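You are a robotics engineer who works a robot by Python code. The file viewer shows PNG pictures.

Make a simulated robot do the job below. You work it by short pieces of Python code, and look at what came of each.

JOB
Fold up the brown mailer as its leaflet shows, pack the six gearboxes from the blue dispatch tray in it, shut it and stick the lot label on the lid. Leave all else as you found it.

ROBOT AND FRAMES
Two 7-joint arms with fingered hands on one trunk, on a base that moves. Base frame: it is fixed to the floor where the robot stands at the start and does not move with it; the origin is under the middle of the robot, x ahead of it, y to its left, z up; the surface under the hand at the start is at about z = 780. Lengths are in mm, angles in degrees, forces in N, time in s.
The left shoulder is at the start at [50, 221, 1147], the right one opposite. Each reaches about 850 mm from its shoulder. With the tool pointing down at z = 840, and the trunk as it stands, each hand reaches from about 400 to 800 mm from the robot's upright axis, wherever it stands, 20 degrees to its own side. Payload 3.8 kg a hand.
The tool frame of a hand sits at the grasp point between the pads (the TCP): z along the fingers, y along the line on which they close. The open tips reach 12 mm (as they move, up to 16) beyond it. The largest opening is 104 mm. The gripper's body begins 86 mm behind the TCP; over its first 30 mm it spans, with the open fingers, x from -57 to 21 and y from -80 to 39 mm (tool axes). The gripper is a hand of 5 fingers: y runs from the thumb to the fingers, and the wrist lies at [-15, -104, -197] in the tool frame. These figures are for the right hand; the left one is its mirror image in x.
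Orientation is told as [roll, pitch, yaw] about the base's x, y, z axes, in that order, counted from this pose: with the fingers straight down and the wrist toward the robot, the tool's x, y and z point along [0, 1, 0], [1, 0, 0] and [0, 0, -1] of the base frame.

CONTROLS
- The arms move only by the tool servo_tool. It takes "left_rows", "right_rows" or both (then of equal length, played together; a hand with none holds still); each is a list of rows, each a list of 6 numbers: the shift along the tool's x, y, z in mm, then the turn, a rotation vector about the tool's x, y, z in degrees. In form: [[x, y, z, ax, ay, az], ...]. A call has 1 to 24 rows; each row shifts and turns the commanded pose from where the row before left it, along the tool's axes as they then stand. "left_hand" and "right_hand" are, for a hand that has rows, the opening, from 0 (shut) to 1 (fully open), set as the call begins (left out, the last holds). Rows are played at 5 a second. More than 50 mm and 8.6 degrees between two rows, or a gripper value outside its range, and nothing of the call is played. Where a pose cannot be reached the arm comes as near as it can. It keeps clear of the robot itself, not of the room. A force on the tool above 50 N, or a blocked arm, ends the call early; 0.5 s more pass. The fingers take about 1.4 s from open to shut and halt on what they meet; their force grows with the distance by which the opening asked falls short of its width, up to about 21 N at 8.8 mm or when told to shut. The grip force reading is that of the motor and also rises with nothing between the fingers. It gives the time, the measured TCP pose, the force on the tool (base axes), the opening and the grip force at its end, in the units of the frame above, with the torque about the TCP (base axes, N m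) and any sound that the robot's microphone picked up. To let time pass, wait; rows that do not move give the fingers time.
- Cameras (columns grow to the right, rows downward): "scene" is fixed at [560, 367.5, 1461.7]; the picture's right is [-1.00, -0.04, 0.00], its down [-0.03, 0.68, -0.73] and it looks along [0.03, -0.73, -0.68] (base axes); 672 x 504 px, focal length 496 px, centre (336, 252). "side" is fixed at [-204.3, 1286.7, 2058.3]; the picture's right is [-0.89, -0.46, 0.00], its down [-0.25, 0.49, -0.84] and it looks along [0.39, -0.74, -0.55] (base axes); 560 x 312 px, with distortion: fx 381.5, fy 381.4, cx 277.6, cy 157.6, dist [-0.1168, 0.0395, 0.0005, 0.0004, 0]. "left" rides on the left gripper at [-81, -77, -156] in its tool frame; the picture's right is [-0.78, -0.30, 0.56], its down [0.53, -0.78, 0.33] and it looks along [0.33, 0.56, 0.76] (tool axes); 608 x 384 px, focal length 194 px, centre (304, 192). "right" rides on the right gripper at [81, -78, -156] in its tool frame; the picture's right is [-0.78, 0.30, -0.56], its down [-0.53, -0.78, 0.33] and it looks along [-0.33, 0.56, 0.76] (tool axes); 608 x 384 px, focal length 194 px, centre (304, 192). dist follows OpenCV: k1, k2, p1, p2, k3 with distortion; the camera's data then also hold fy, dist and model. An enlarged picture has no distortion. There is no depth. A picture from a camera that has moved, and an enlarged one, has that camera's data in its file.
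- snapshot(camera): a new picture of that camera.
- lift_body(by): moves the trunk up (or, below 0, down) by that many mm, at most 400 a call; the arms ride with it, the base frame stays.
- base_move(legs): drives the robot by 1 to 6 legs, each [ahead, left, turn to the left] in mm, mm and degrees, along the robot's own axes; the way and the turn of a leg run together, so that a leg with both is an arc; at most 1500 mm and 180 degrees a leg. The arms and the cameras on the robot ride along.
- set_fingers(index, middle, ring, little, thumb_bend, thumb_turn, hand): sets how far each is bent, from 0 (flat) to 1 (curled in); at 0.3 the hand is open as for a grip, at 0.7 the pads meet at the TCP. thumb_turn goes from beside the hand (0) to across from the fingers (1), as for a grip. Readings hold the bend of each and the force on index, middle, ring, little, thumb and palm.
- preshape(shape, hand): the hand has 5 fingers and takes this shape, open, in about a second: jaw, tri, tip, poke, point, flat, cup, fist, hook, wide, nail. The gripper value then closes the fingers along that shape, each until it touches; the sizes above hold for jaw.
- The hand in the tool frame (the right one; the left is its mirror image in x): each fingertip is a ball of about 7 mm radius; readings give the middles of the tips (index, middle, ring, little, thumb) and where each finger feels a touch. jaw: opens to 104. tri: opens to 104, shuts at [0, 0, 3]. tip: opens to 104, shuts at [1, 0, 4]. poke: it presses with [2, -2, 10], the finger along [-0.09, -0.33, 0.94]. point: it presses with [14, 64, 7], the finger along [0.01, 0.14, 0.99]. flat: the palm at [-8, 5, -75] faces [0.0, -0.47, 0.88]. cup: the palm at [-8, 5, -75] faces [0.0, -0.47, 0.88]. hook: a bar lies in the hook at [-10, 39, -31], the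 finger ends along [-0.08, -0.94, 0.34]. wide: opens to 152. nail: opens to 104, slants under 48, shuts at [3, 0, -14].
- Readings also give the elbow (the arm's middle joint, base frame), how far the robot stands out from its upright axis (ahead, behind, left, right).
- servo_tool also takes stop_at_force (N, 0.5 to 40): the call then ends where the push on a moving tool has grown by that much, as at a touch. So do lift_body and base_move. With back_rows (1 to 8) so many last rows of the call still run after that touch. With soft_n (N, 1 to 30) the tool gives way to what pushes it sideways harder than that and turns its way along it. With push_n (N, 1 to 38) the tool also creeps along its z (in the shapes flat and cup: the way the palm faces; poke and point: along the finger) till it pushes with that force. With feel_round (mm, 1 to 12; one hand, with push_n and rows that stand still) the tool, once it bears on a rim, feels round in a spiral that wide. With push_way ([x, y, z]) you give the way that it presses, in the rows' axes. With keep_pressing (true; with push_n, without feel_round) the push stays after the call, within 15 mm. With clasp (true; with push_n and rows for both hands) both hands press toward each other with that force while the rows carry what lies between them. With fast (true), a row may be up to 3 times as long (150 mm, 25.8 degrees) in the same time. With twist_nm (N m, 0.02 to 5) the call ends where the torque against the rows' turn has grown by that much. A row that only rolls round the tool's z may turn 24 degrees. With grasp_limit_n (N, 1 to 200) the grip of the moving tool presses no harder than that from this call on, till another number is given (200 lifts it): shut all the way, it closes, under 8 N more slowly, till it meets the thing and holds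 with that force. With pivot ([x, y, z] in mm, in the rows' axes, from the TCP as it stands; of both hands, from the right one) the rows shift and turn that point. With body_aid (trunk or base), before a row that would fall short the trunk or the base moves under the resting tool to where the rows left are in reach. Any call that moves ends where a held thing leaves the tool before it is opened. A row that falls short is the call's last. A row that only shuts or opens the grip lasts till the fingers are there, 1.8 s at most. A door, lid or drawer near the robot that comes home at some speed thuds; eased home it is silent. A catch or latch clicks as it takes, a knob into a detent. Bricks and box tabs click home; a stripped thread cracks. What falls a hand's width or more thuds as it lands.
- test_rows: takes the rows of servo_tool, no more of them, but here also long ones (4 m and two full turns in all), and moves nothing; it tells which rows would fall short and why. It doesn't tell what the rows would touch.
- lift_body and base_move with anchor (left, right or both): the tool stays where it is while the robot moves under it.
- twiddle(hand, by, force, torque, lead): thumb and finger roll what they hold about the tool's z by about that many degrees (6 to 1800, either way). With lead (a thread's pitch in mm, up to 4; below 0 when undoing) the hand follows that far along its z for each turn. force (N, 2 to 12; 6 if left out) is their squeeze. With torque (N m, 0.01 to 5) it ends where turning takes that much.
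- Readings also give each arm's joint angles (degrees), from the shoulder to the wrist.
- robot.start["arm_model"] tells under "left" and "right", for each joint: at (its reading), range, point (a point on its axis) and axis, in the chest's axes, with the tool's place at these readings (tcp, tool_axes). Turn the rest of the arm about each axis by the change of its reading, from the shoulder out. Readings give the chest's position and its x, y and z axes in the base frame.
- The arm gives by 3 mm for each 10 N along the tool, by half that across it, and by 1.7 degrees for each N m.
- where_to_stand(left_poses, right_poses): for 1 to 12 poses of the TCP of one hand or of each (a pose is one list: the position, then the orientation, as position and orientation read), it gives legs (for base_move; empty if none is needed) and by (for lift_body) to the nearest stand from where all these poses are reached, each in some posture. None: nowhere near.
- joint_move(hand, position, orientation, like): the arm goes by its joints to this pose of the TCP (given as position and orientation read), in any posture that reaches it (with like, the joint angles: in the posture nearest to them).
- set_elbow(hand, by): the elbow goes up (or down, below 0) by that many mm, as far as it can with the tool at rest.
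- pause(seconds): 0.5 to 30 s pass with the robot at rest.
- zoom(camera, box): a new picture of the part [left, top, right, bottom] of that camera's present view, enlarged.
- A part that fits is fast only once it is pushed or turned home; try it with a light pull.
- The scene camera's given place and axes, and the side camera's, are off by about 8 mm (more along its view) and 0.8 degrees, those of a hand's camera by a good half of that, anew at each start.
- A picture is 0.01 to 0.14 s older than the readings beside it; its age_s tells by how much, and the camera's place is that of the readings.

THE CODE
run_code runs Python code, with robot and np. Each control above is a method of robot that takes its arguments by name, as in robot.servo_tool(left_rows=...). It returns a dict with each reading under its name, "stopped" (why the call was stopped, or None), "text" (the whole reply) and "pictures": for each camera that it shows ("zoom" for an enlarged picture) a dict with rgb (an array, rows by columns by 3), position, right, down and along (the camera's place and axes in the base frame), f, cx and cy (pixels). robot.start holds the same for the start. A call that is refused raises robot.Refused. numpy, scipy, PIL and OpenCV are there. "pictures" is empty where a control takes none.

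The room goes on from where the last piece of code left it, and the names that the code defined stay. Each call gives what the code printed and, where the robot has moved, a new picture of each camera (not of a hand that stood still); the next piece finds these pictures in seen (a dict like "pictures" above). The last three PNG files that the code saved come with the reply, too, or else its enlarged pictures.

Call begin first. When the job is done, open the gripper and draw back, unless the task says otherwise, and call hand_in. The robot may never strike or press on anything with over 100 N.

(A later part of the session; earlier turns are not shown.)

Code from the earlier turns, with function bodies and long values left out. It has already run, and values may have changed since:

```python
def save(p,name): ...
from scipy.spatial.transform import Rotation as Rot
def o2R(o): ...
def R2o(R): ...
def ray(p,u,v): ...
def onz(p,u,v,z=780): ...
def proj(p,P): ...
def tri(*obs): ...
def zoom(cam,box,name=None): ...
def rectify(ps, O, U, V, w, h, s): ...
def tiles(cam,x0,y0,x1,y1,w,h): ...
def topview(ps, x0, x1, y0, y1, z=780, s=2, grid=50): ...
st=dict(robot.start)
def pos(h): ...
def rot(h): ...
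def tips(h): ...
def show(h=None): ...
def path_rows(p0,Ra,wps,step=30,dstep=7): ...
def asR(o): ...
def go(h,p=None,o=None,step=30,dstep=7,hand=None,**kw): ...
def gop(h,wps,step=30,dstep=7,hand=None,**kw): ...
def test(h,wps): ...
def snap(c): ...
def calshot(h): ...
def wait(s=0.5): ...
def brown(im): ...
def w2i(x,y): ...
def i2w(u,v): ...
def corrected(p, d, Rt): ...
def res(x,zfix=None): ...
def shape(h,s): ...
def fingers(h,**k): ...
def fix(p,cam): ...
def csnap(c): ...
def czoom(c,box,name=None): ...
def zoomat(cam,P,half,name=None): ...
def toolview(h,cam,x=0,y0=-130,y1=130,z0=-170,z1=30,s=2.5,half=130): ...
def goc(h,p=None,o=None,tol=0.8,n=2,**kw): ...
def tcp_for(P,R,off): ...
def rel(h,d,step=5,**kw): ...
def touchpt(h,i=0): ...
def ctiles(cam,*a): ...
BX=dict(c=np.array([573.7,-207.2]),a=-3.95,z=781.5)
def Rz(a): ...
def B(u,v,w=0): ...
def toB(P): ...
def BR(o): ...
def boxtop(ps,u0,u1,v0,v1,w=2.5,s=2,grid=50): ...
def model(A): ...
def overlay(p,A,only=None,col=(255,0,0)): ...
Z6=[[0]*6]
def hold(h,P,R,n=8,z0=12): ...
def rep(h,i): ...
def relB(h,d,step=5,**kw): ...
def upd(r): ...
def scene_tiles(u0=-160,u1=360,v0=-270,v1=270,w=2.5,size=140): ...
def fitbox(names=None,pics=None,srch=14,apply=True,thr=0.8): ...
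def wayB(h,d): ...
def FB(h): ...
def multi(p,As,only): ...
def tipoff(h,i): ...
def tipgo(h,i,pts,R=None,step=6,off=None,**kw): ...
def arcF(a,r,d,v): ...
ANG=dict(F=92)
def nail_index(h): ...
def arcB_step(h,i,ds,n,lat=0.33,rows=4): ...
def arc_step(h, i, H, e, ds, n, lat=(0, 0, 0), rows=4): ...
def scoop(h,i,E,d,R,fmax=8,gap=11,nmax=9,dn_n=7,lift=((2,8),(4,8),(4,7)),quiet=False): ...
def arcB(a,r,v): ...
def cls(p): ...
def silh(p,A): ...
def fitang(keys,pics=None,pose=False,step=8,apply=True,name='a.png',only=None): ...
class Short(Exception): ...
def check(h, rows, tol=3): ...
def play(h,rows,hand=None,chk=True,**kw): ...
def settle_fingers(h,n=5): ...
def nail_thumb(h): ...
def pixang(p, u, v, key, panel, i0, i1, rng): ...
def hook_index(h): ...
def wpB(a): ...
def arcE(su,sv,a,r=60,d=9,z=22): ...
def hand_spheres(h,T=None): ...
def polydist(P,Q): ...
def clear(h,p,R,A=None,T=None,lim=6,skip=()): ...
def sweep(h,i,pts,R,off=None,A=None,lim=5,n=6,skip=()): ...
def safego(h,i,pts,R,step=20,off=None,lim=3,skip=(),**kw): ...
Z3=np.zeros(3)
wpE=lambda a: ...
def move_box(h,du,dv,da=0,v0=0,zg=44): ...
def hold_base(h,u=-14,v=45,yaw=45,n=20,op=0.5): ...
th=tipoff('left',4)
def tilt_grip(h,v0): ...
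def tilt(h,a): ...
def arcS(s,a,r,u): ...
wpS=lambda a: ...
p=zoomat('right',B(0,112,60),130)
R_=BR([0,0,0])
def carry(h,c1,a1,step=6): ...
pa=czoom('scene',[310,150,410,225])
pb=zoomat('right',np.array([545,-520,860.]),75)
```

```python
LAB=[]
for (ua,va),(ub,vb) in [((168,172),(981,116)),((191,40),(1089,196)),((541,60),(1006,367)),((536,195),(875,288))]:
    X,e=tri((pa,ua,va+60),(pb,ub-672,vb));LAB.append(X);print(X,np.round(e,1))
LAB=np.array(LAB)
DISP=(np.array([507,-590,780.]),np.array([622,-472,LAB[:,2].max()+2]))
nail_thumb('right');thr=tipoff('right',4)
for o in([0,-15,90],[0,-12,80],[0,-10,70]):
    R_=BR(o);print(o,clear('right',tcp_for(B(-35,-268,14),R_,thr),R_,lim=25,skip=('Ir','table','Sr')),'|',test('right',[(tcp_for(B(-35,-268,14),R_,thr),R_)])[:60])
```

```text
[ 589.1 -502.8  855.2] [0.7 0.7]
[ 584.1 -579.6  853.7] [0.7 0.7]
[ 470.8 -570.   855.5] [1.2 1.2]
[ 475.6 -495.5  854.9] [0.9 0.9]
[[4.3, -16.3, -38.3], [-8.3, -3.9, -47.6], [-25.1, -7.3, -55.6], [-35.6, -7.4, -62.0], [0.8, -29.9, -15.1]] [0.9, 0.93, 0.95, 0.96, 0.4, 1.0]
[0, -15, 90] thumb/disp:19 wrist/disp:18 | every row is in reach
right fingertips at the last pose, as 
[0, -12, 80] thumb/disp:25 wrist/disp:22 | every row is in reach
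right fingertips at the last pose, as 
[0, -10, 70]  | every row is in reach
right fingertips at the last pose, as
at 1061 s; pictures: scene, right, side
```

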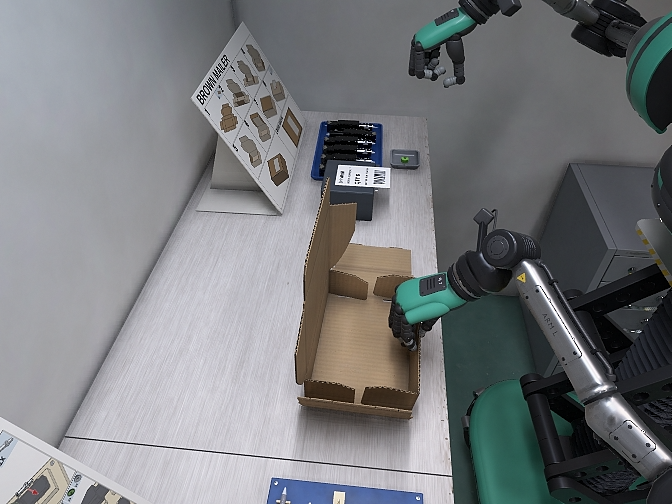

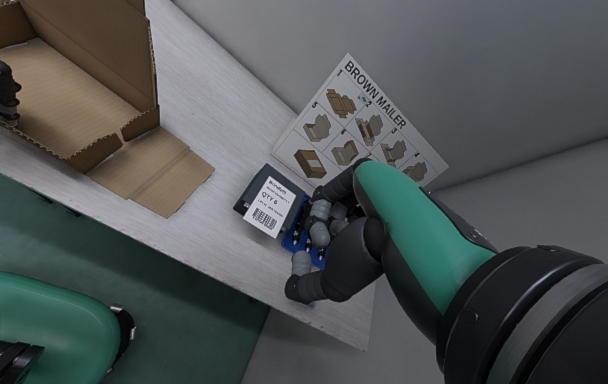

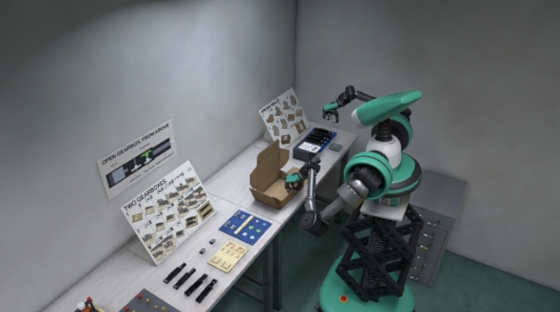

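```python
Rs=BR([0,-15,80])
safego('right',4,[(-60,-290,160),(-38,-270,60)],Rs,20,thr)
goc('right',tcp_for(B(-35,-269,20),Rs,thr),Rs,n=1);rep('right',4)
tilt('left',13)
tipgo('right',4,[(-30,-263,14),(-28,-241,14)],Rs,4,thr);rep('right',4)
zoomat('right',tips('right')[4],110,'a.png')
tilt('left',-13);rep('right',4)
play('left',Z6*3,hand=0.4,grasp_limit_n=200);rel('left',[0,0,65],15);rep('right',4)
ANG.update(Sr=7,Pr=1,Ir=1)
fitang(['Sl','Il','B','F','Sr'],[zoomat('scene',B(0,0,80),230),csnap('right'),csnap('left')],pose=True,step=4,name='b.png');rep('right',4)
for q in ((-14,35,45),(-14,25,40)):
    print(q,clear('left',B(q[0],q[1],15),BR([0,0,-q[2]]),lim=10,skip=('base','table')))
```

```text
r tip [ -35.4 -269.4   19.4] touch None F [ 0.2 -0.2  0.4] ff [0.0, 0.1, 0.1, 0.1, 0.1, 0.1] 
L p [ 464.1 -153.   855.4] o [ 0.7 13.  -4. ] F [-0.9  0.5  0.4] w 0.0 ff [5.8, 1.3, 1.7, 0.0, 9.1, 0.1] t 1068.1 
r tip [ -27.3 -242.    15.4] touch None F [ 0.8 -0.2  0.2] ff [0.7, 0.1, 0.0, 0.0, 0.1, 0.1] 
L p [ 451.4 -151.4  824.6] o [ 0.3  0.2 -4.3] F [ 0.5 -0.2  1. ] w 0.0 ff [7.3, 1.0, 1.6, 0.1, 9.5, 0.0] t 1072.4 
r tip [ -28.  -243.2   14.8] touch [ -27.7 -241.1   21.8] F [-0.7  0.8  0.3] ff [0.1, 0.1, 0.0, 0.0, 0.4, 0.0] 
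r tip [ -27.9 -243.3   14.7] touch None F [-1.2 -0.6 -0.8] ff [0.0, 0.0, 0.1, 0.0, 0.4, 0.0] 
fitang {'Sl': 55.0, 'Il': 15.1, 'B': 92.5, 'F': 82.2, 'Sr': 5.6} [ 530.5 -135.2] -0.58 cost 5091
r tip [ -52.7 -247.1   14.7] touch None F [-1.3 -0.5 -0.8] ff [0.0, 0.0, 0.1, 0.0, 0.4, 0.0] 
(-14, 35, 45) 
(-14, 25, 40)
at 1076 s; pictures: scene, right, left, side, a.png, b.png
```

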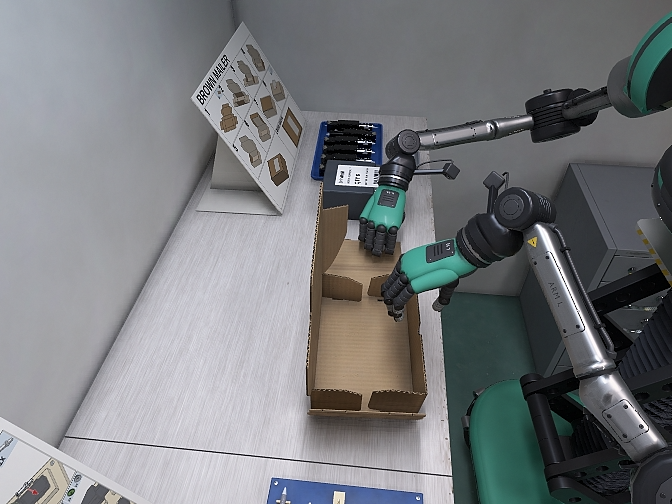

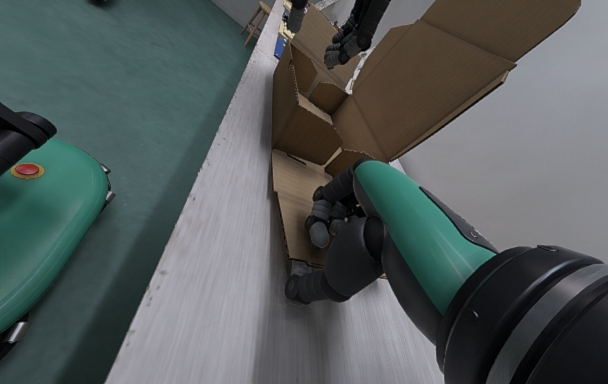

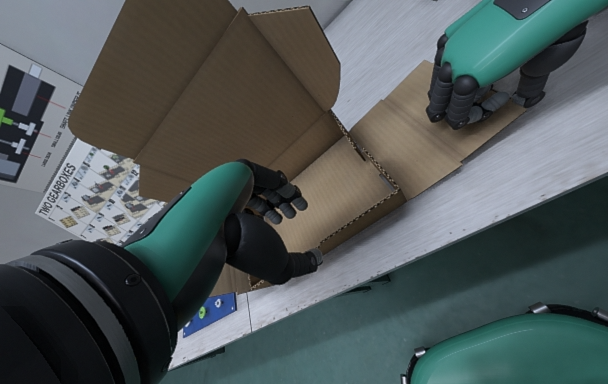

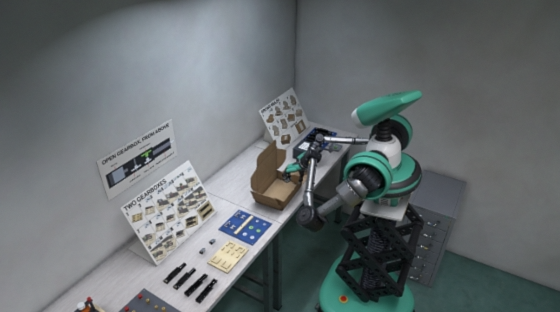

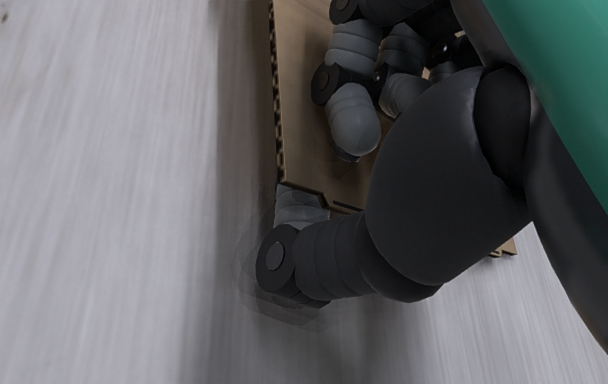

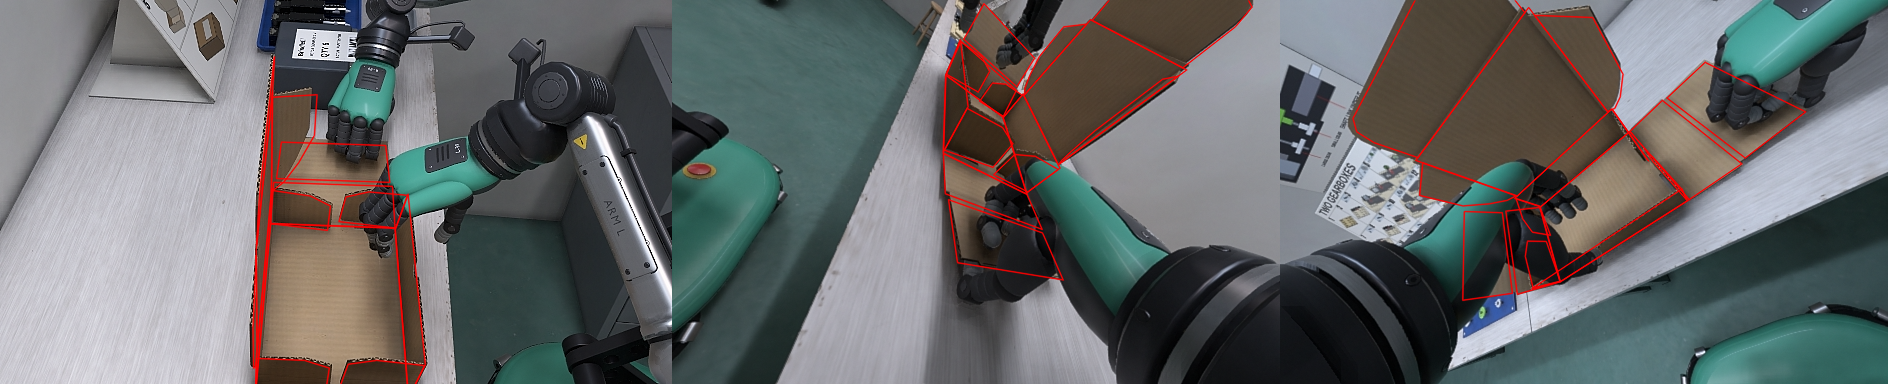

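```python
hold_base('left',v=35,n=20);rep('right',4)
wpS=lambda a:(arcS(-1,a,124,-48+25*min(1,a/60)),BR([0,-15+12*min(1,a/50),76]))
tipgo('right',4,[wpS(6.3)],None,3,thr);rep('right',4)
for seg in ([10,14,20,27,34],[41,48,55]):
    tipgo('right',4,[wpS(a) for a in seg],None,6,thr);rep('right',4)
    if touchpt('right',4) is None: break
wait(8)
tipgo('right',4,[wpS(a) for a in (48,40,32,26)],None,8,thr);rep('right',4)
tipgo('right',4,[(-35,-262,52),(-40,-280,130),(-40,-260,240)],BR([0,0,40]),15,thr)
ANG.update(Sr=30,Pr=2,Ir=2)
fitang(['Sr','Ir','Wr','B','L','F'],[zoomat('scene',B(0,-50,80),200),csnap('right'),csnap('left')],pose=True,step=4);
```

```text
L p [ 517.  -100.7  795.3] o [ -0.2  -0.4 -45.9] F [-2.7  2.  20.8] w 52.3 ff [8.0, 1.2, 0.0, 0.0, 11.6, 0.0] t 1084.6 
r tip [ -52.1 -246.    15.1] touch [ -50.9 -243.6   21.9] F [ 0.4 -0.4 -0.4] ff [0.0, 0.0, 0.1, 0.1, 0.6, 0.0] 
r tip [ -46.8 -240.5   14.9] touch [ -47.1 -237.8   21.1] F [-0.5 -0.  -1. ] ff [0.1, 0.0, 0.0, 0.0, 0.5, 0.1] 
r tip [ -34.5 -219.3   70. ] touch [ -35.3 -214.7   74.1] F [-0.4 -1.2 -0.9] ff [0.0, 0.0, 0.1, 0.0, 1.2, 0.0] 
r tip [ -24.2 -187.   102.6] touch [ -24.9 -180.   103.9] F [-0.7 -1.  -0.6] ff [0.0, 0.1, 0.1, 0.0, 1.1, 0.0] 
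r tip [ -36.3 -228.4   54.7] touch None F [ 0.1 -0.3  0.4] ff [0.0, 0.1, 0.0, 0.0, 0.1, 0.1] 
fitang {'Sr': 23.8, 'Ir': 5.1, 'Wr': 46.0, 'B': 93.0, 'L': -1.9, 'F': 82.4} [ 530.5 -135.8] -0.67 cost 5090
at 1107 s; pictures: scene, right, left, side, a.png
```

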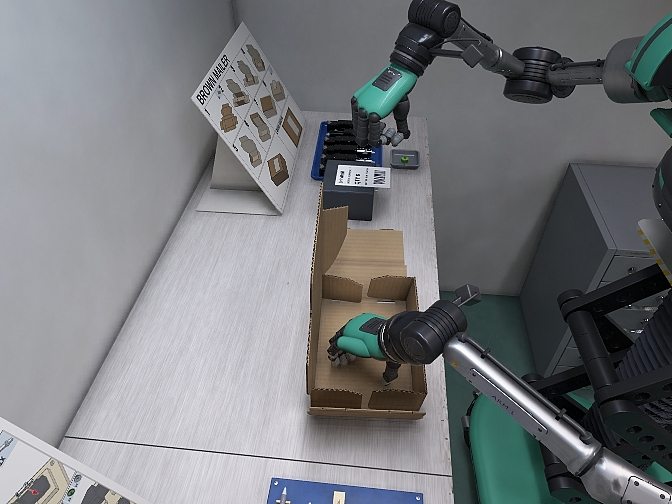

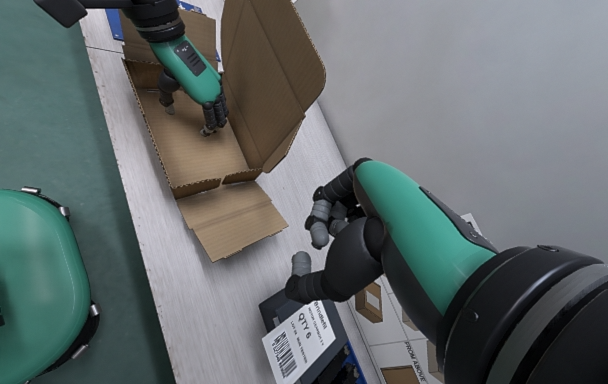

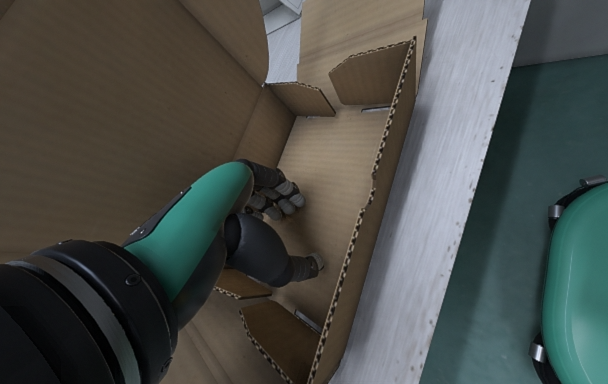

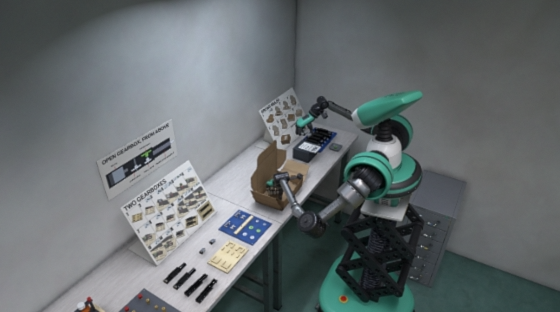

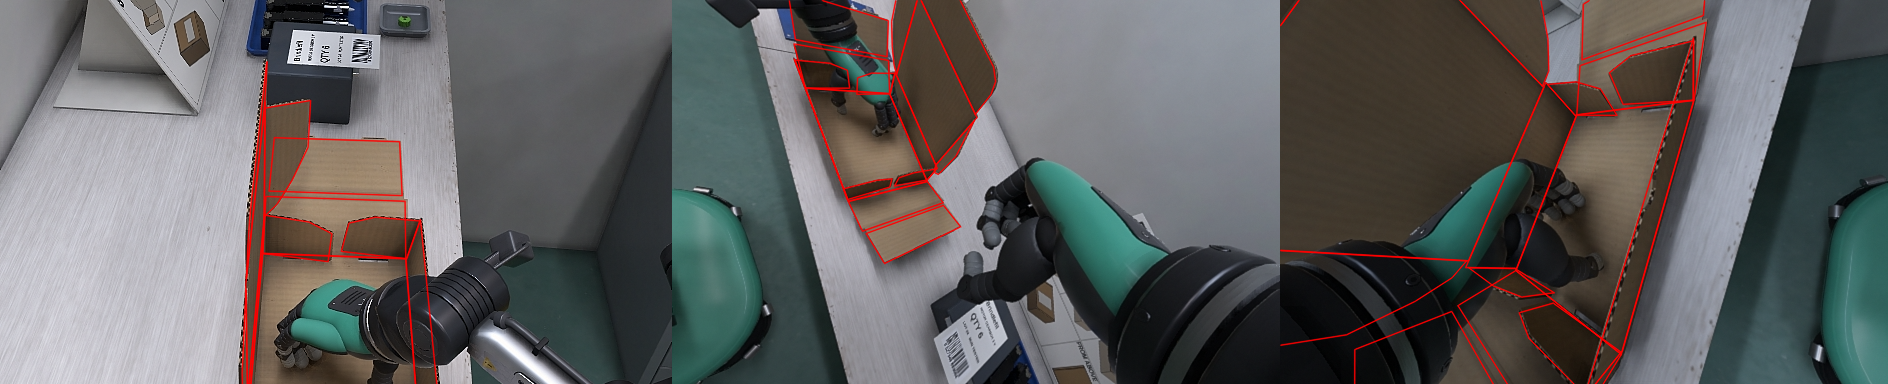

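```python
shape('right','tip');settle_fingers('right');play('right',Z6*3,hand=0.30);settle_fingers('right');print(st['right_fingertips'],st['right_width'])
def wingpose(w,z=176,s=-1,h='right',ri=13,rt=52):
    Lm=toB(model(ANG)['L']);k=(z-Lm[0][2])/(Lm[1][2]-Lm[0][2]);C=np.array([Lm[0][0]+k*(Lm[1][0]-Lm[0][0]),s*104.8,z])
    w=np.radians(w);e=np.array([-np.sin(w),s*np.cos(w),0]);n=np.array([np.cos(w),s*np.sin(w),0])
    I=C+ri*e+8.5*n;T=C+rt*e-9*n;d=I-T;t=np.array(st[h+'_fingertips']);dt=t[0]-t[4]
    yaw=np.degrees(np.arctan2(d[1],d[0])-np.arctan2(dt[0],dt[1]));R_=BR([0,0,yaw])
    return tcp_for(B(*(I+T)/2),R_,(t[0]+t[4])/2),R_,yaw
for w in (52,46,30,10,-10,-22):
    p_,R_,y_=wingpose(w);print(w,round(y_),toB(p_),clear('right',p_,R_,dict(ANG,Wr=w)))
p_,R_,y_=wingpose(56)
for dz in (15,30,50): print(dz,clear('right',p_+[0,0,dz],R_))
print(test('right',[wingpose(w)[:2] for w in(50,20,-20)])[:100])
```

```text
[[0.0, 22.3, 3.9], [-8.7, -4.0, -47.6], [-25.1, -7.3, -55.6], [-37.3, -7.6, -61.4], [0.3, -23.8, 2.4]] 28.6
52 14 [  46.6 -124.6  179.2] index/L:-2 index_tip/L:2 index/T:-2 palm/T:-1 index/Wr:-2 index_tip/Wr:-1 thumb_tip/Wr:1
46 20 [  48.8 -127.1  179.2] index/L:-2 index_tip/L:2 index/T:-2 palm/T:-1 index/Wr:-2 index_tip/Wr:-1 thumb_tip/Wr:1
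30 36 [  55.8 -132.5  179.2] index/L:-2 index_tip/L:2 index/T:-2 palm/T:0 index/Wr:-2 index_tip/Wr:-1 thumb_tip/Wr:1
10 56 [  66.3 -136.2  179.2] index/L:-1 index_tip/L:3 index/T:-3 palm/T:1 index/Wr:-2 index_tip/Wr:-0 thumb_tip/Wr:1
-10 76 [  77.3 -136.2  179.2] index/L:-1 index_tip/L:3 index/T:-3 palm/T:2 index/Wr:-2 index_tip/Wr:-0 thumb_tip/Wr:0
-22 88 [  83.7 -134.3  179.2] index/L:-1 index_tip/L:3 index/T:-4 palm/T:2 index/Wr:-2 index_tip/Wr:-0 thumb_tip/Wr:0
15 index/L:1 index_tip/L:2 index/T:-0 index/Wr:-0 index_tip/Wr:-2
30 index_tip/L:4 index/T:2 index_tip/Wr:-1
50 index/T:6
every row is in reach
right fingertips at the last pose, as now bent (base frame): [[614.0, -249.0,
at 1112 s; pictures: scene, right, side
```

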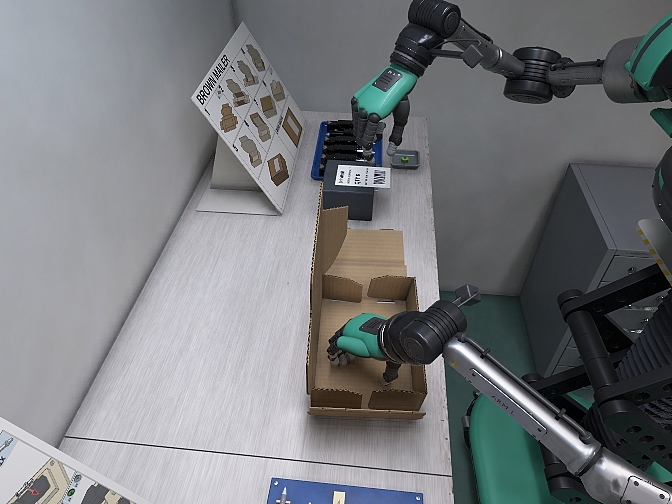

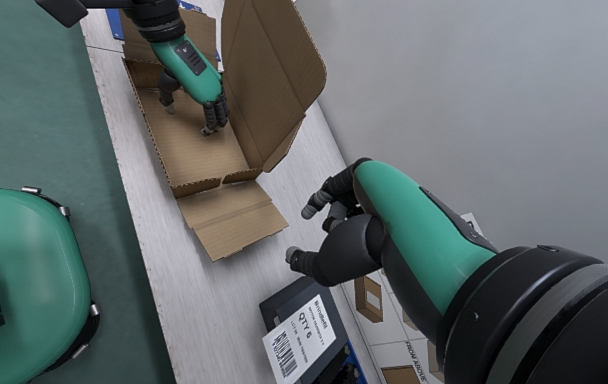

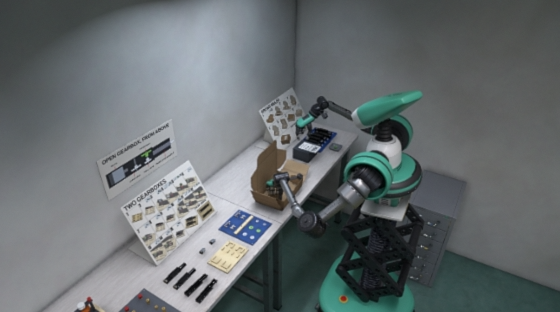

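```python
def Rx(a): return Rot.from_euler('x',a,degrees=True).as_matrix()
def Ry(a): return Rot.from_euler('y',a,degrees=True).as_matrix()
def wingpose(w,z=174,s=-1,h='right',ri=14,rt=52,dyaw=0,lean=10):
    Lm=toB(model(ANG)['L']);k=(z-Lm[0][2])/(Lm[1][2]-Lm[0][2]);C=np.array([Lm[0][0]+k*(Lm[1][0]-Lm[0][0]),s*104.8,z])
    w=np.radians(w);e=np.array([-np.sin(w),s*np.cos(w),0]);n=np.array([np.cos(w),s*np.sin(w),0])
    I=C+ri*e+8.5*n;T=C+rt*e-9*n;d=I-T;t=np.array(st[h+'_fingertips']);dt=t[0]-t[4]
    yaw=np.degrees(np.arctan2(d[1],d[0])-np.arctan2(dt[0],dt[1]))+dyaw;R_=Rz(BX['a'])@Rx(-s*lean)@o2R([0,0,yaw])
    return tcp_for(B(*(I+T)/2),R_,(t[0]+t[4])/2),R_
p_,R_=wingpose(46,dyaw=-22)
print([clear('right',p_+[0,-dz*.17,dz],R_) for dz in(0,15,30,50)])
gop('right',[(p_+[0,-30,90],R_)],20);goc('right',p_+[0,-9,50],R_,n=1)
go('right',p_,R_,6);show('right')
for seg in ([46,38,30],[20,10],[0,-8,-16]):
    gop('right',[wingpose(w) for w in seg],5,4);show('right')
ANG['Wr']=-12
fitang(['Wr','B','L'],[zoomat('scene',B(60,-100,150),100),csnap('left')],step=4);
```

```text
['', 'thumb_tip/Wr:6', '', '']
R p [ 576.5 -265.8  955.9] o [10.   0.4 -3. ] F [0.1 0.5 0.4] w 28.6 ff [0.0, 0.0, 0.0, 0.0, 0.0, 0.0] t 1118.1 
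R p [ 585.7 -269.   959.3] o [ 8.  -6.  34.3] F [-0.7 -1.1  0.9] w 29.8 ff [1.5, 0.1, 0.0, 0.0, 0.9, 0.0] t 1121.4 
R p [ 594.2 -274.4  958.1] o [ 6.1 -8.  54.5] F [-0.8 -0.6  1. ] w 31.5 ff [1.5, 0.0, 0.1, 0.0, 1.4, 0.1] t 1123.2 
R p [ 610.4 -274.   957.8] o [ 1.3 -9.9 80.9] F [-1.1 -0.3 -1.5] w 30.7 ff [0.1, 0.0, 0.1, 0.0, 1.0, 0.1] t 1125.9 
fitang {'Wr': -27.0, 'B': 107.2, 'L': -21.8} [ 530.5 -135.8] -0.67 cost 7330
at 1126 s; pictures: scene, right, side, a.png
```

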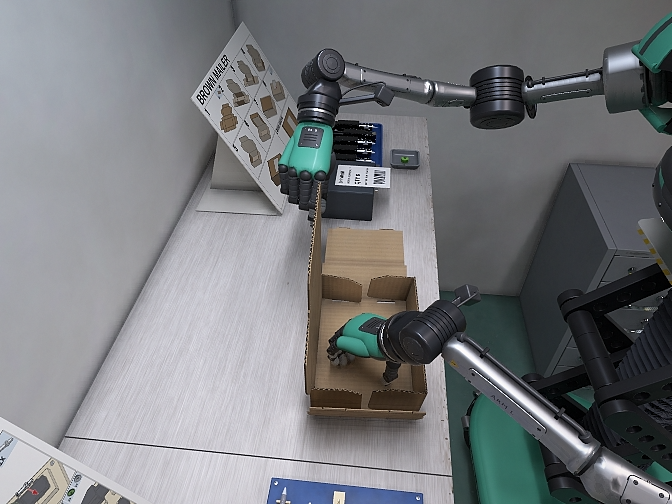

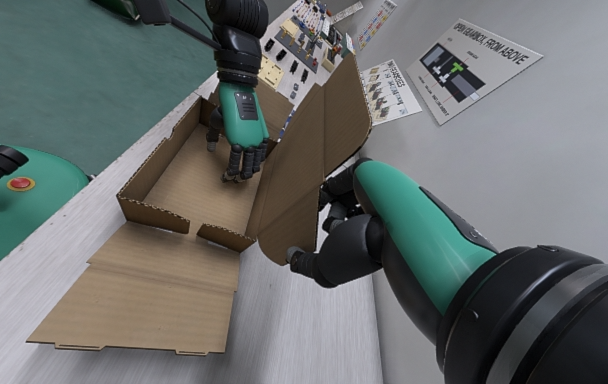

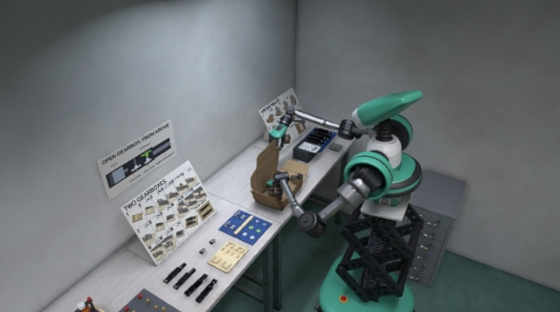

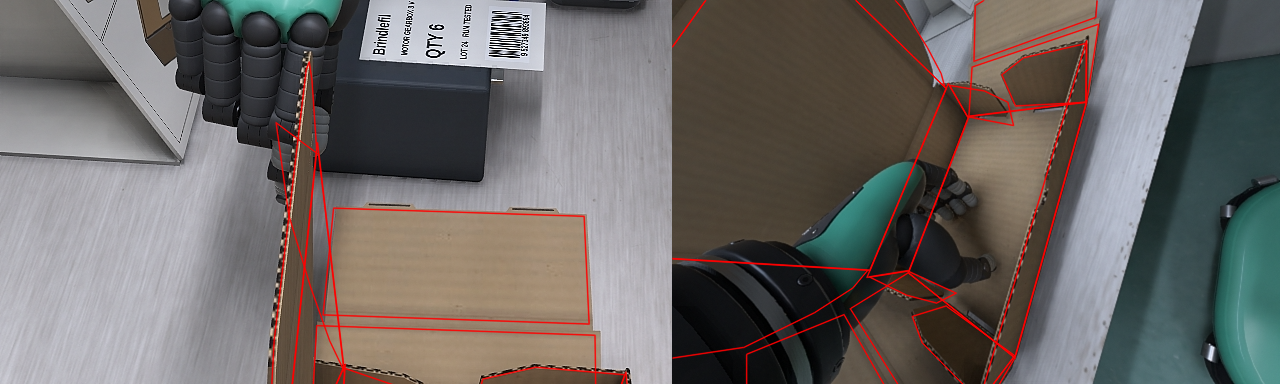

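```python
ANG.update(B=93,L=-2,Wr=-10)
gop('right',[wingpose(w) for w in (-22,-27)],5,4);show('right')
wait(25);show('right')
gop('right',[wingpose(w) for w in (-12,0)]+[wingpose(4,dyaw=-18)],5,4);show('right')
rel('right',[0,-12,60],10);go('right',B(-20,-230,260),BR([0,0,40]))
ANG['Wr']=5
fitang(['Wr'],[zoomat('scene',B(60,-100,150),100),zoomat('right',B(70,-130,150),130)],step=4);
```

```text
R p [ 615.6 -272.   956.3] o [ -0.4 -10.3  91.6] F [-0.2 -1.9  0.6] w 27.1 ff [1.3, 0.0, 0.0, 0.0, 1.3, 0.0] t 1127.2 
R p [ 615.4 -271.8  956.1] o [ -0.4 -10.2  91.5] F [ 0.6  0.5 -0.5] w 31.6 ff [0.1, 0.1, 0.0, 0.0, 1.0, 0.1] t 1152.2 
R p [ 599.9 -275.1  958.5] o [ 7. -7. 43.] F [-0.4  0.1  0.5] w 32.4 ff [0.1, 0.0, 0.1, 0.0, 0.0, 0.0] t 1155.4 
fitang {'Wr': -4.5} [ 530.5 -135.8] -0.67 cost 8938
at 1159 s; pictures: scene, right, side, a.png
```

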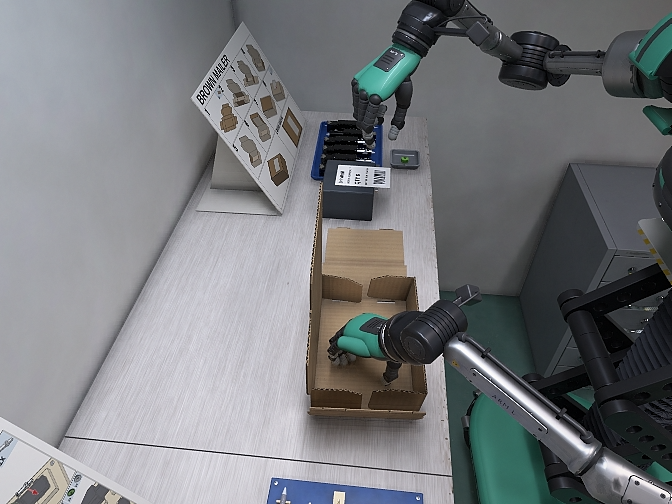

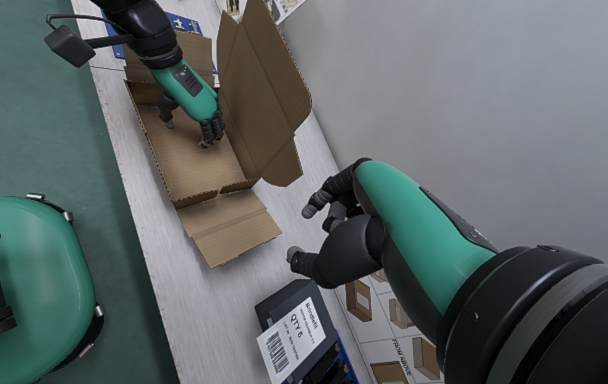

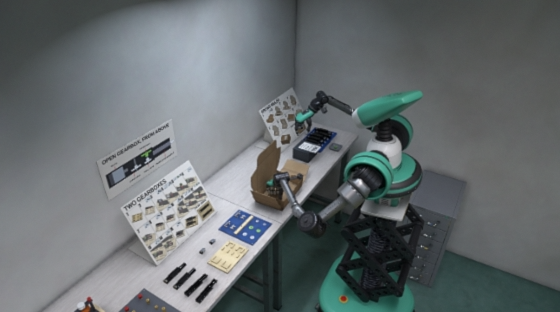

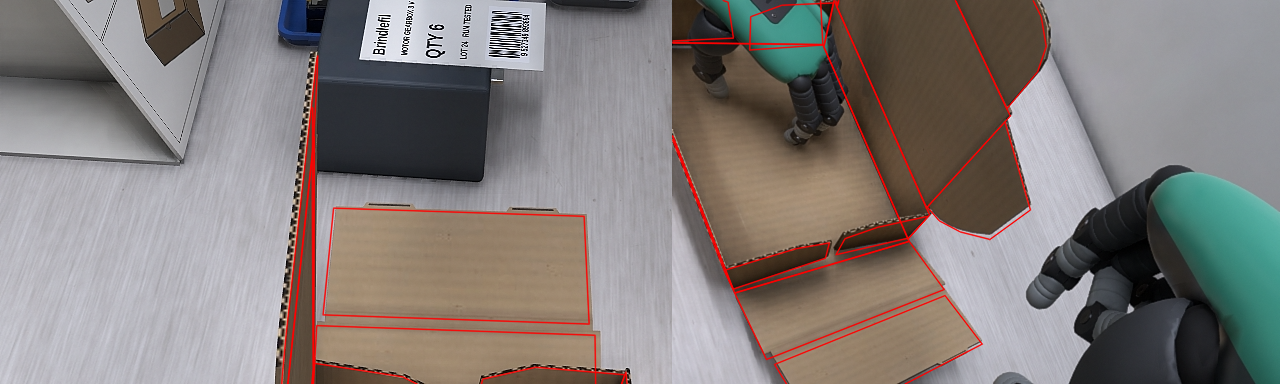

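```python
ANG['Wr']=-3
shape('right','jaw');settle_fingers('right');play('right',Z6*2,hand=0.5);ix=tipoff('right',0);thr=tipoff('right',4)
R_=BR([0,-15,15])
safego('right',0,[(45,-80,215),(55,-70,200)],R_,20,ix)
tipgo('right',0,[(80,-70,200)],R_,4,ix);rep('right',0);wait(1)
tipgo('right',0,[(45,-70,200)],R_,6,ix)
fitang(['B','L'],[zoomat('scene',B(60,0,150),170),csnap('right')],step=2,name=None)
R_=BR([0,0,20])
safego('right',4,[(-60,-110,160),(-108,-75,110),(-104,-72,52)],R_,20,thr)
tipgo('right',4,[arcF(a,50,9.3,-72) for a in (80,86,90,92.5)],R_,3,thr);rep('right',4)
wait(20);rep('right',4)
tipgo('right',4,[(-98,-72,52),(-102,-74,120),(-90,-200,170)],R_,10,thr)
fitang(['F','B','L'],[zoomat('scene',B(0,0,100),190),csnap('right')],step=2);
```

```text
Traceback (most recent call last):
  File "code84", line 5, in <module>
    safego('right',0,[(45,-80,215),(55,-70,200)],R_,20,ix)
    ~~~~~~^^^^^^^^^^^^^^^^^^^^^^^^^^^^^^^^^^^^^^^^^^^^^^^^
  File "code61", line 15, in safego
    if b: raise Short('clearance '+str(b[:4]))
          ^^^^^^^^^^^^^^^^^^^^^^^^^^^^^^^^^^^^
Short: clearance [([24.0, -86.0, 198.0], 'ring_tip/L:1 ring_tip/Wr:1'), ([26.0, -84.0, 195.0], 'middle_tip/L:2 ring_tip/L:-1 ring_tip/Wr:-1 little_tip/Wr:2')]
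at 1163 s; pictures: scene, right, side
```

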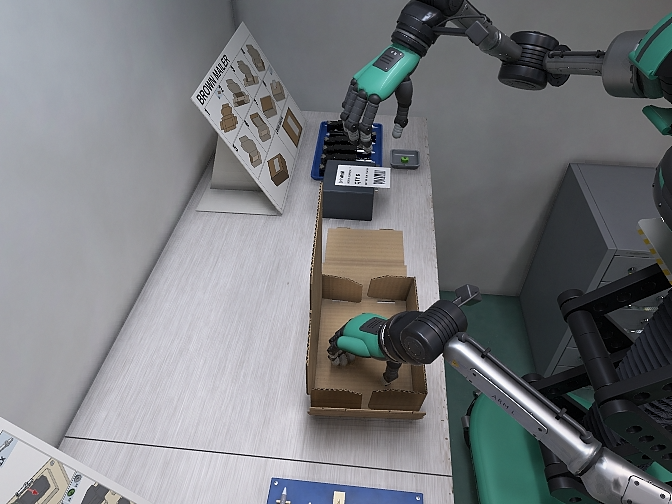

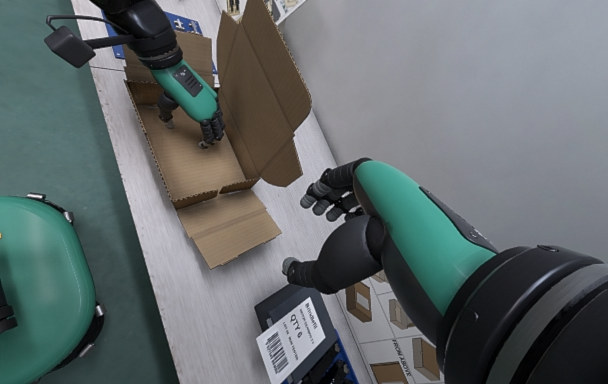

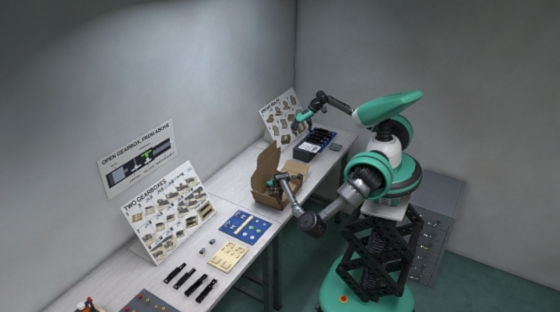

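```python
R_=BR([0,-15,3])
safego('right',0,[(35,-80,215),(50,-65,200)],R_,20,ix)
tipgo('right',0,[(82,-65,200)],R_,4,ix);rep('right',0);wait(1)
tipgo('right',0,[(45,-65,200)],R_,6,ix)
fitang(['B','L'],[zoomat('scene',B(60,0,150),170),csnap('right')],step=2,name=None)
R_=BR([0,0,30])
safego('right',4,[(-60,-130,160),(-108,-90,110),(-104,-88,52)],R_,20,thr)
tipgo('right',4,[arcF(a,50,9.3,-88) for a in (80,86,90,92)],R_,3,thr);rep('right',4)
wait(20);rep('right',4)
tipgo('right',4,[(-98,-88,52),(-102,-90,120),(-90,-200,170)],R_,10,thr)
fitang(['F','B','L'],[zoomat('scene',B(0,0,100),190),csnap('right')],step=2);
```

```text
r tip [ 81.9 -67.1 199.9] touch None F [-0.4  0.4 -0.4] ff [0.0, 0.2, 0.1, 0.1, 0.0, 0.0] 
fitang {'B': 85.5, 'L': -1.1} [ 530.5 -135.8] -0.67 cost 6729
r tip [-85.2 -90.7  52.3] touch [-76.9 -90.5  50.2] F [-1.6  0.2 -0.3] ff [0.1, 0.0, 0.1, 0.0, 1.3, 0.1] 
r tip [-83.7 -91.3  52. ] touch [-78.6 -90.9  51.3] F [-2.4  0.2 -0.4] ff [0.0, 0.0, 0.0, 0.0, 2.3, 0.1] 
  gop right err 4.1 None
fitang {'F': 85.7, 'B': 86.0, 'L': -1.8} [ 530.5 -135.8] -0.67 cost 3361
at 1201 s; pictures: scene, right, side, a.png
```

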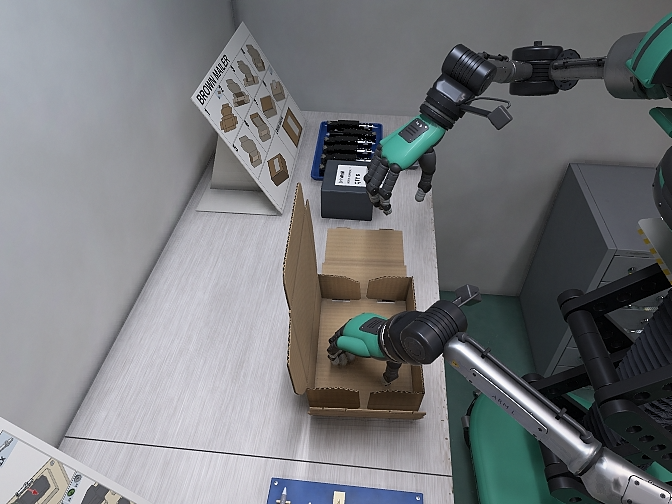

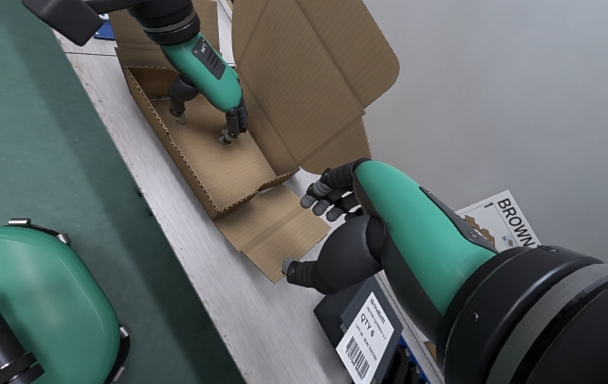

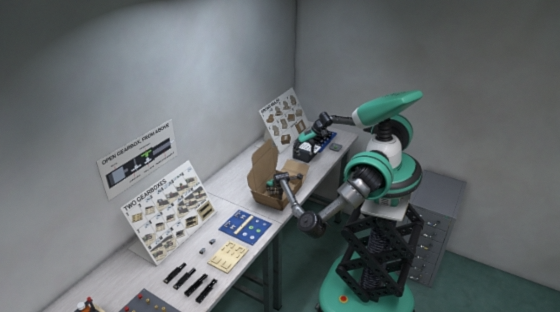

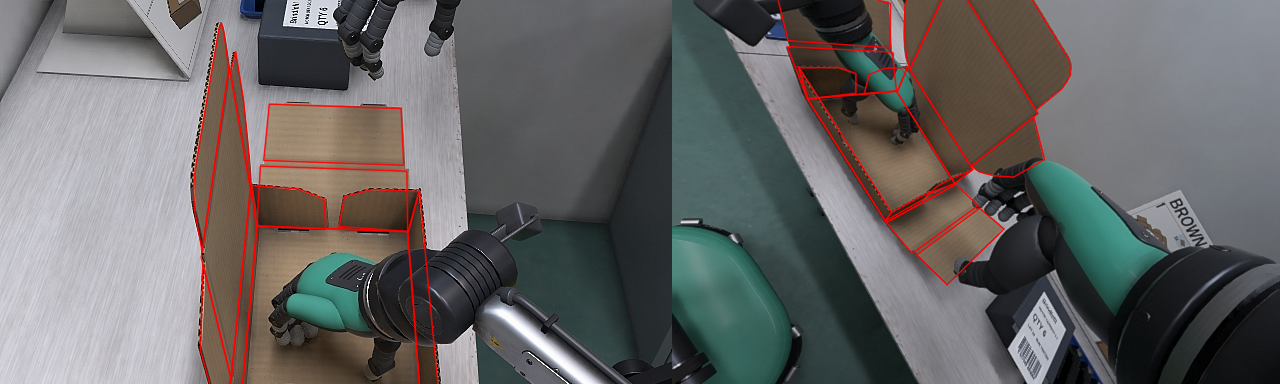

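```python
rel('left',[0,0,14],7);play('left',Z6*2,hand=0.42);Rh=BR([0,0,-40])
print(clear('left',B(-12,58,15),Rh,lim=10,skip=('base','table')))
goc('left',B(-12,58,27),Rh,n=1);rel('left',[0,0,-18],2,stop_at_force=2);play('left',Z6*5,push_n=25,keep_pressing=True);show('left')
nail_thumb('right');thr=tipoff('right',4)
fitang(['Sr','Ir'],[zoomat('scene',B(0,-50,80),200),csnap('right'),csnap('left')],pose=True,step=2,name=None)
wpS=lambda a,r=124:(arcS(-1,a,r,-22),BR([0,-12+9*min(1,a/50),82]))
safego('right',4,[(-35,-275,140),wpS(19,155)],BR([0,-5,70]),20,thr)
tipgo('right',4,[wpS(19,135),wpS(20,124)],None,5,thr);rep('right',4)
for seg in ([27,34,41,48,55],[62,69,76,82,88],[92,95]):
    tipgo('right',4,[wpS(a) for a in seg],None,6,thr);rep('right',4)
ANG.update(Sr=90,Pr=9,Ir=9)
p=zoomat('left',B(0,-112,60),130)
save(overlay(p,ANG,['Sr','Ir']),'a.png')
```

```text
L p [519.5 -80.  794.6] o [ -0.1  -0.2 -40.7] F [-3.2  1.6 25.2] w 44.2 ff [7.2, 2.1, 0.1, 0.0, 15.8, 0.0] t 1207.5 
[[5.3, -15.9, -38.9], [-9.1, -3.9, -46.9], [-25.1, -6.8, -54.8], [-36.2, -8.3, -61.6], [0.8, -31.5, -15.6]] [0.9, 0.93, 0.95, 0.96, 0.4, 1.0]
fitang {'Sr': 22.5, 'Ir': 9.9} [ 530.5 -135.8] -0.33 cost 4837
Traceback (most recent call last):
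  File "code86", line 8, in <module>
    safego('right',4,[(-35,-275,140),wpS(19,155)],BR([0,-5,70]),20,thr)
    ~~~~~~^^^^^^^^^^^^^^^^^^^^^^^^^^^^^^^^^^^^^^^^^^^^^^^^^^^^^^^^^^^^^
  File "code61", line 15, in safego
    if b: raise Short('clearance '+str(b[:4]))
          ^^^^^^^^^^^^^^^^^^^^^^^^^^^^^^^^^^^^
Short: clearance [([-17.0, -229.0, 41.0], 'index/Ir:0 index_tip/Ir:1')]
at 1216 s; pictures: scene, right, left, side, 1489_zoom.png
```

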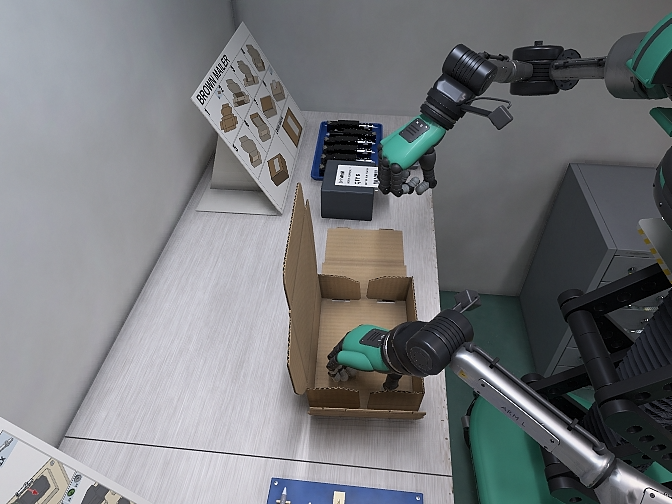

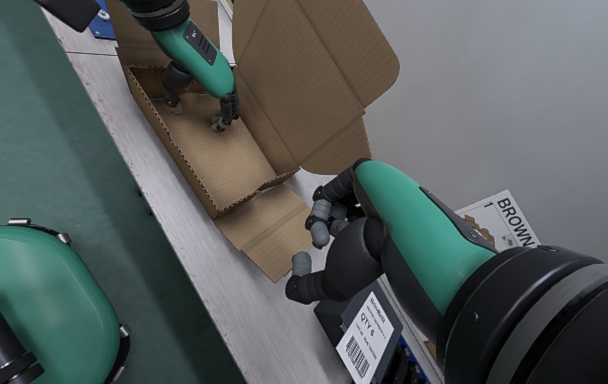

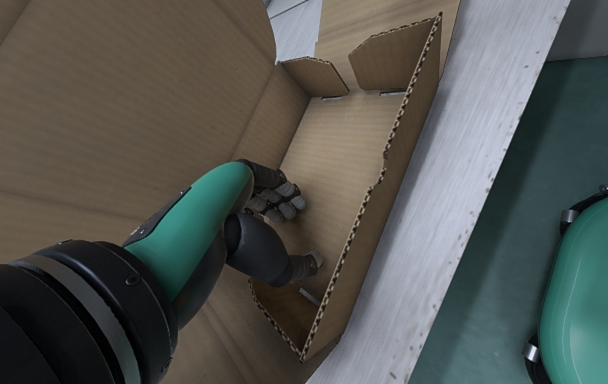

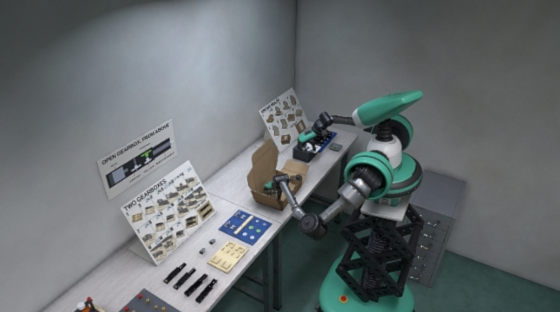

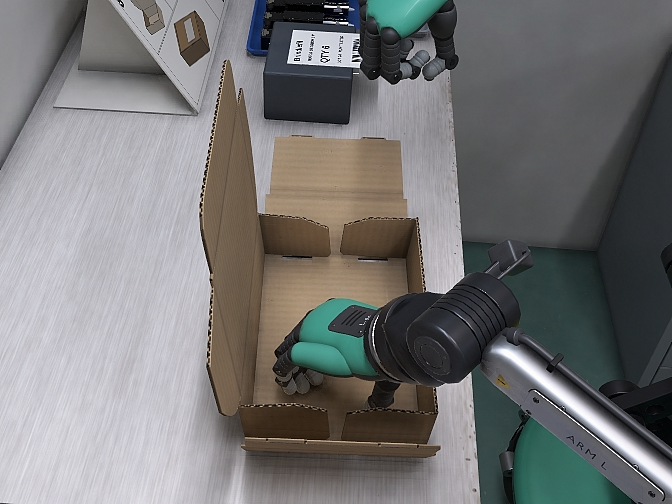

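```python
print(toB(model(ANG)['Ir'])[1])
safego('right',4,[(-35,-275,140),wpS(22,152)],BR([0,-5,70]),20,thr,lim=1)
tipgo('right',4,[wpS(22,135),wpS(23,124)],None,5,thr);rep('right',4)
for seg in ([28,34,41,48,55],[62,69,76,82,88],[92,95]):
    tipgo('right',4,[wpS(a) for a in seg],None,6,thr);rep('right',4)
ANG.update(Sr=90,Pr=9,Ir=9)
p=zoomat('left',B(0,-112,60),130)
save(overlay(p,ANG,['Sr','Ir']),'a.png')
```

```text
[ -71.  -234.3   65.2]
r tip [ -20.7 -229.5   49.1] touch None F [-0.1 -0.9  0.8] ff [0.0, 0.0, 0.1, 0.0, 0.1, 0.1] 
r tip [ -22.2 -185.3  106.4] touch [ -23.3 -177.8  109. ] F [-0.3 -1.  -0.8] ff [0.0, 0.0, 0.0, 0.1, 0.6, 0.1] 
r tip [ -23.3 -121.2  124. ] touch [ -22.9 -113.8  121.9] F [ 0.9  0.2 -0.6] ff [0.1, 0.0, 0.0, 0.0, 0.9, 0.0] 
r tip [ -21.7 -103.5  125.2] touch [-27.5 -97.6 118.2] F [ 0.4 -1.3  1. ] ff [0.1, 0.1, 0.0, 0.1, 1.7, 0.0]
at 1228 s; pictures: scene, right, side, a.png
```

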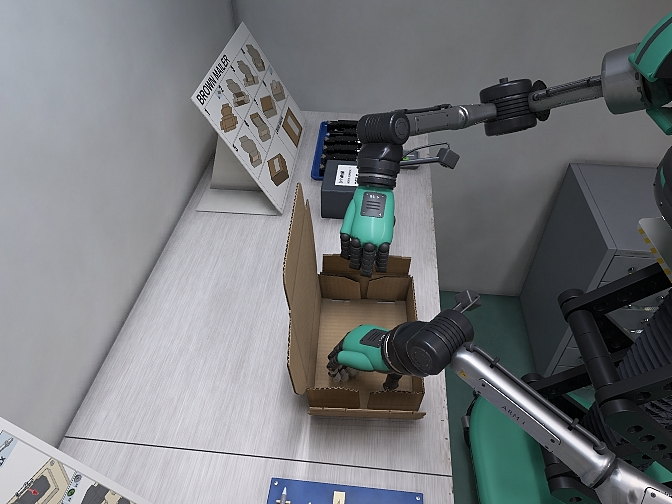

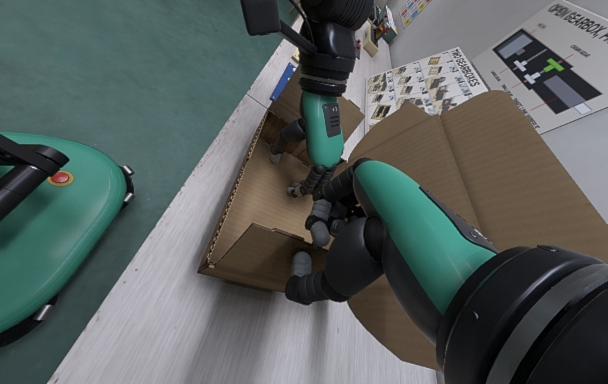

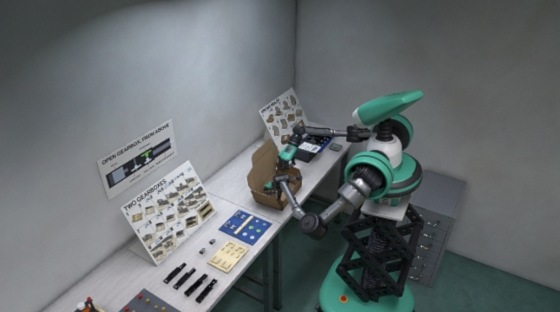

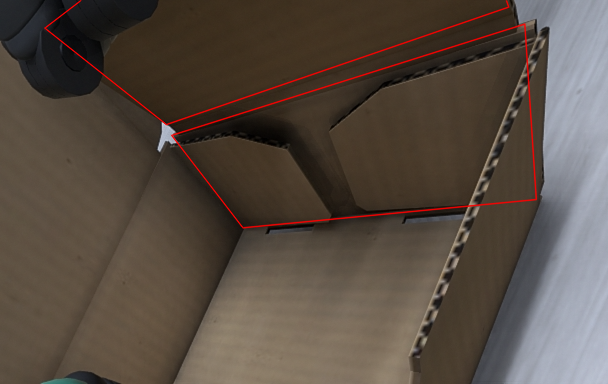

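```python
def innerpt(s,rho,r,d,u,S=90,P=None):
    P=rho/2 if P is None else P
    f=lambda a:np.array([np.cos(np.radians(a)),np.sin(np.radians(a))])
    q=np.array([115,1.5])+66.5*f(S)+6.5*f(S+P)+r*f(S+rho)+d*f(S+rho-90)
    return (u,s*q[0],q[1])
print(innerpt(-1,20,51,9.5,-22))
R_=BR([0,-3,82])
for seg in ([28,36,44,52],[60,68,76,84]):
    tipgo('right',4,[innerpt(-1,a,50,10,-22) for a in seg],R_,5,thr);rep('right',4)
ANG.update(Pr=42,Ir=42)
p=zoomat('left',B(0,-112,60),130);q=zoomat('right',B(-77,-105,65),70)
save(np.hstack([overlay(p,ANG,['Sr','Ir']),overlay(q,ANG,['Sr','Ir'])]),'a.png');show('left')
```

```text
(-22, np.float64(-105.35533943302198), np.float64(125.57476541625454))
r tip [-21.  -78.4 111.8] touch [-16.9 -72.8 102.7] F [ 0.7 -2.2  1.2] ff [0.0, 0.0, 0.0, 0.1, 2.5, 0.0] 
r tip [-23.6 -61.9  87.4] touch [-20.1 -56.1  78.5] F [ 0.5 -1.4  1.3] ff [0.0, 0.0, 0.0, 0.0, 1.9, 0.0] 
L p [517.8 -80.1 795. ] o [ -0.2   0.1 -40.5] F [ 0.2  0.9 26.2] w 45.1 ff [6.3, 0.1, 0.0, 0.0, 18.6, 0.1] t 1231.6
at 1232 s; pictures: scene, right, side, a.png
```

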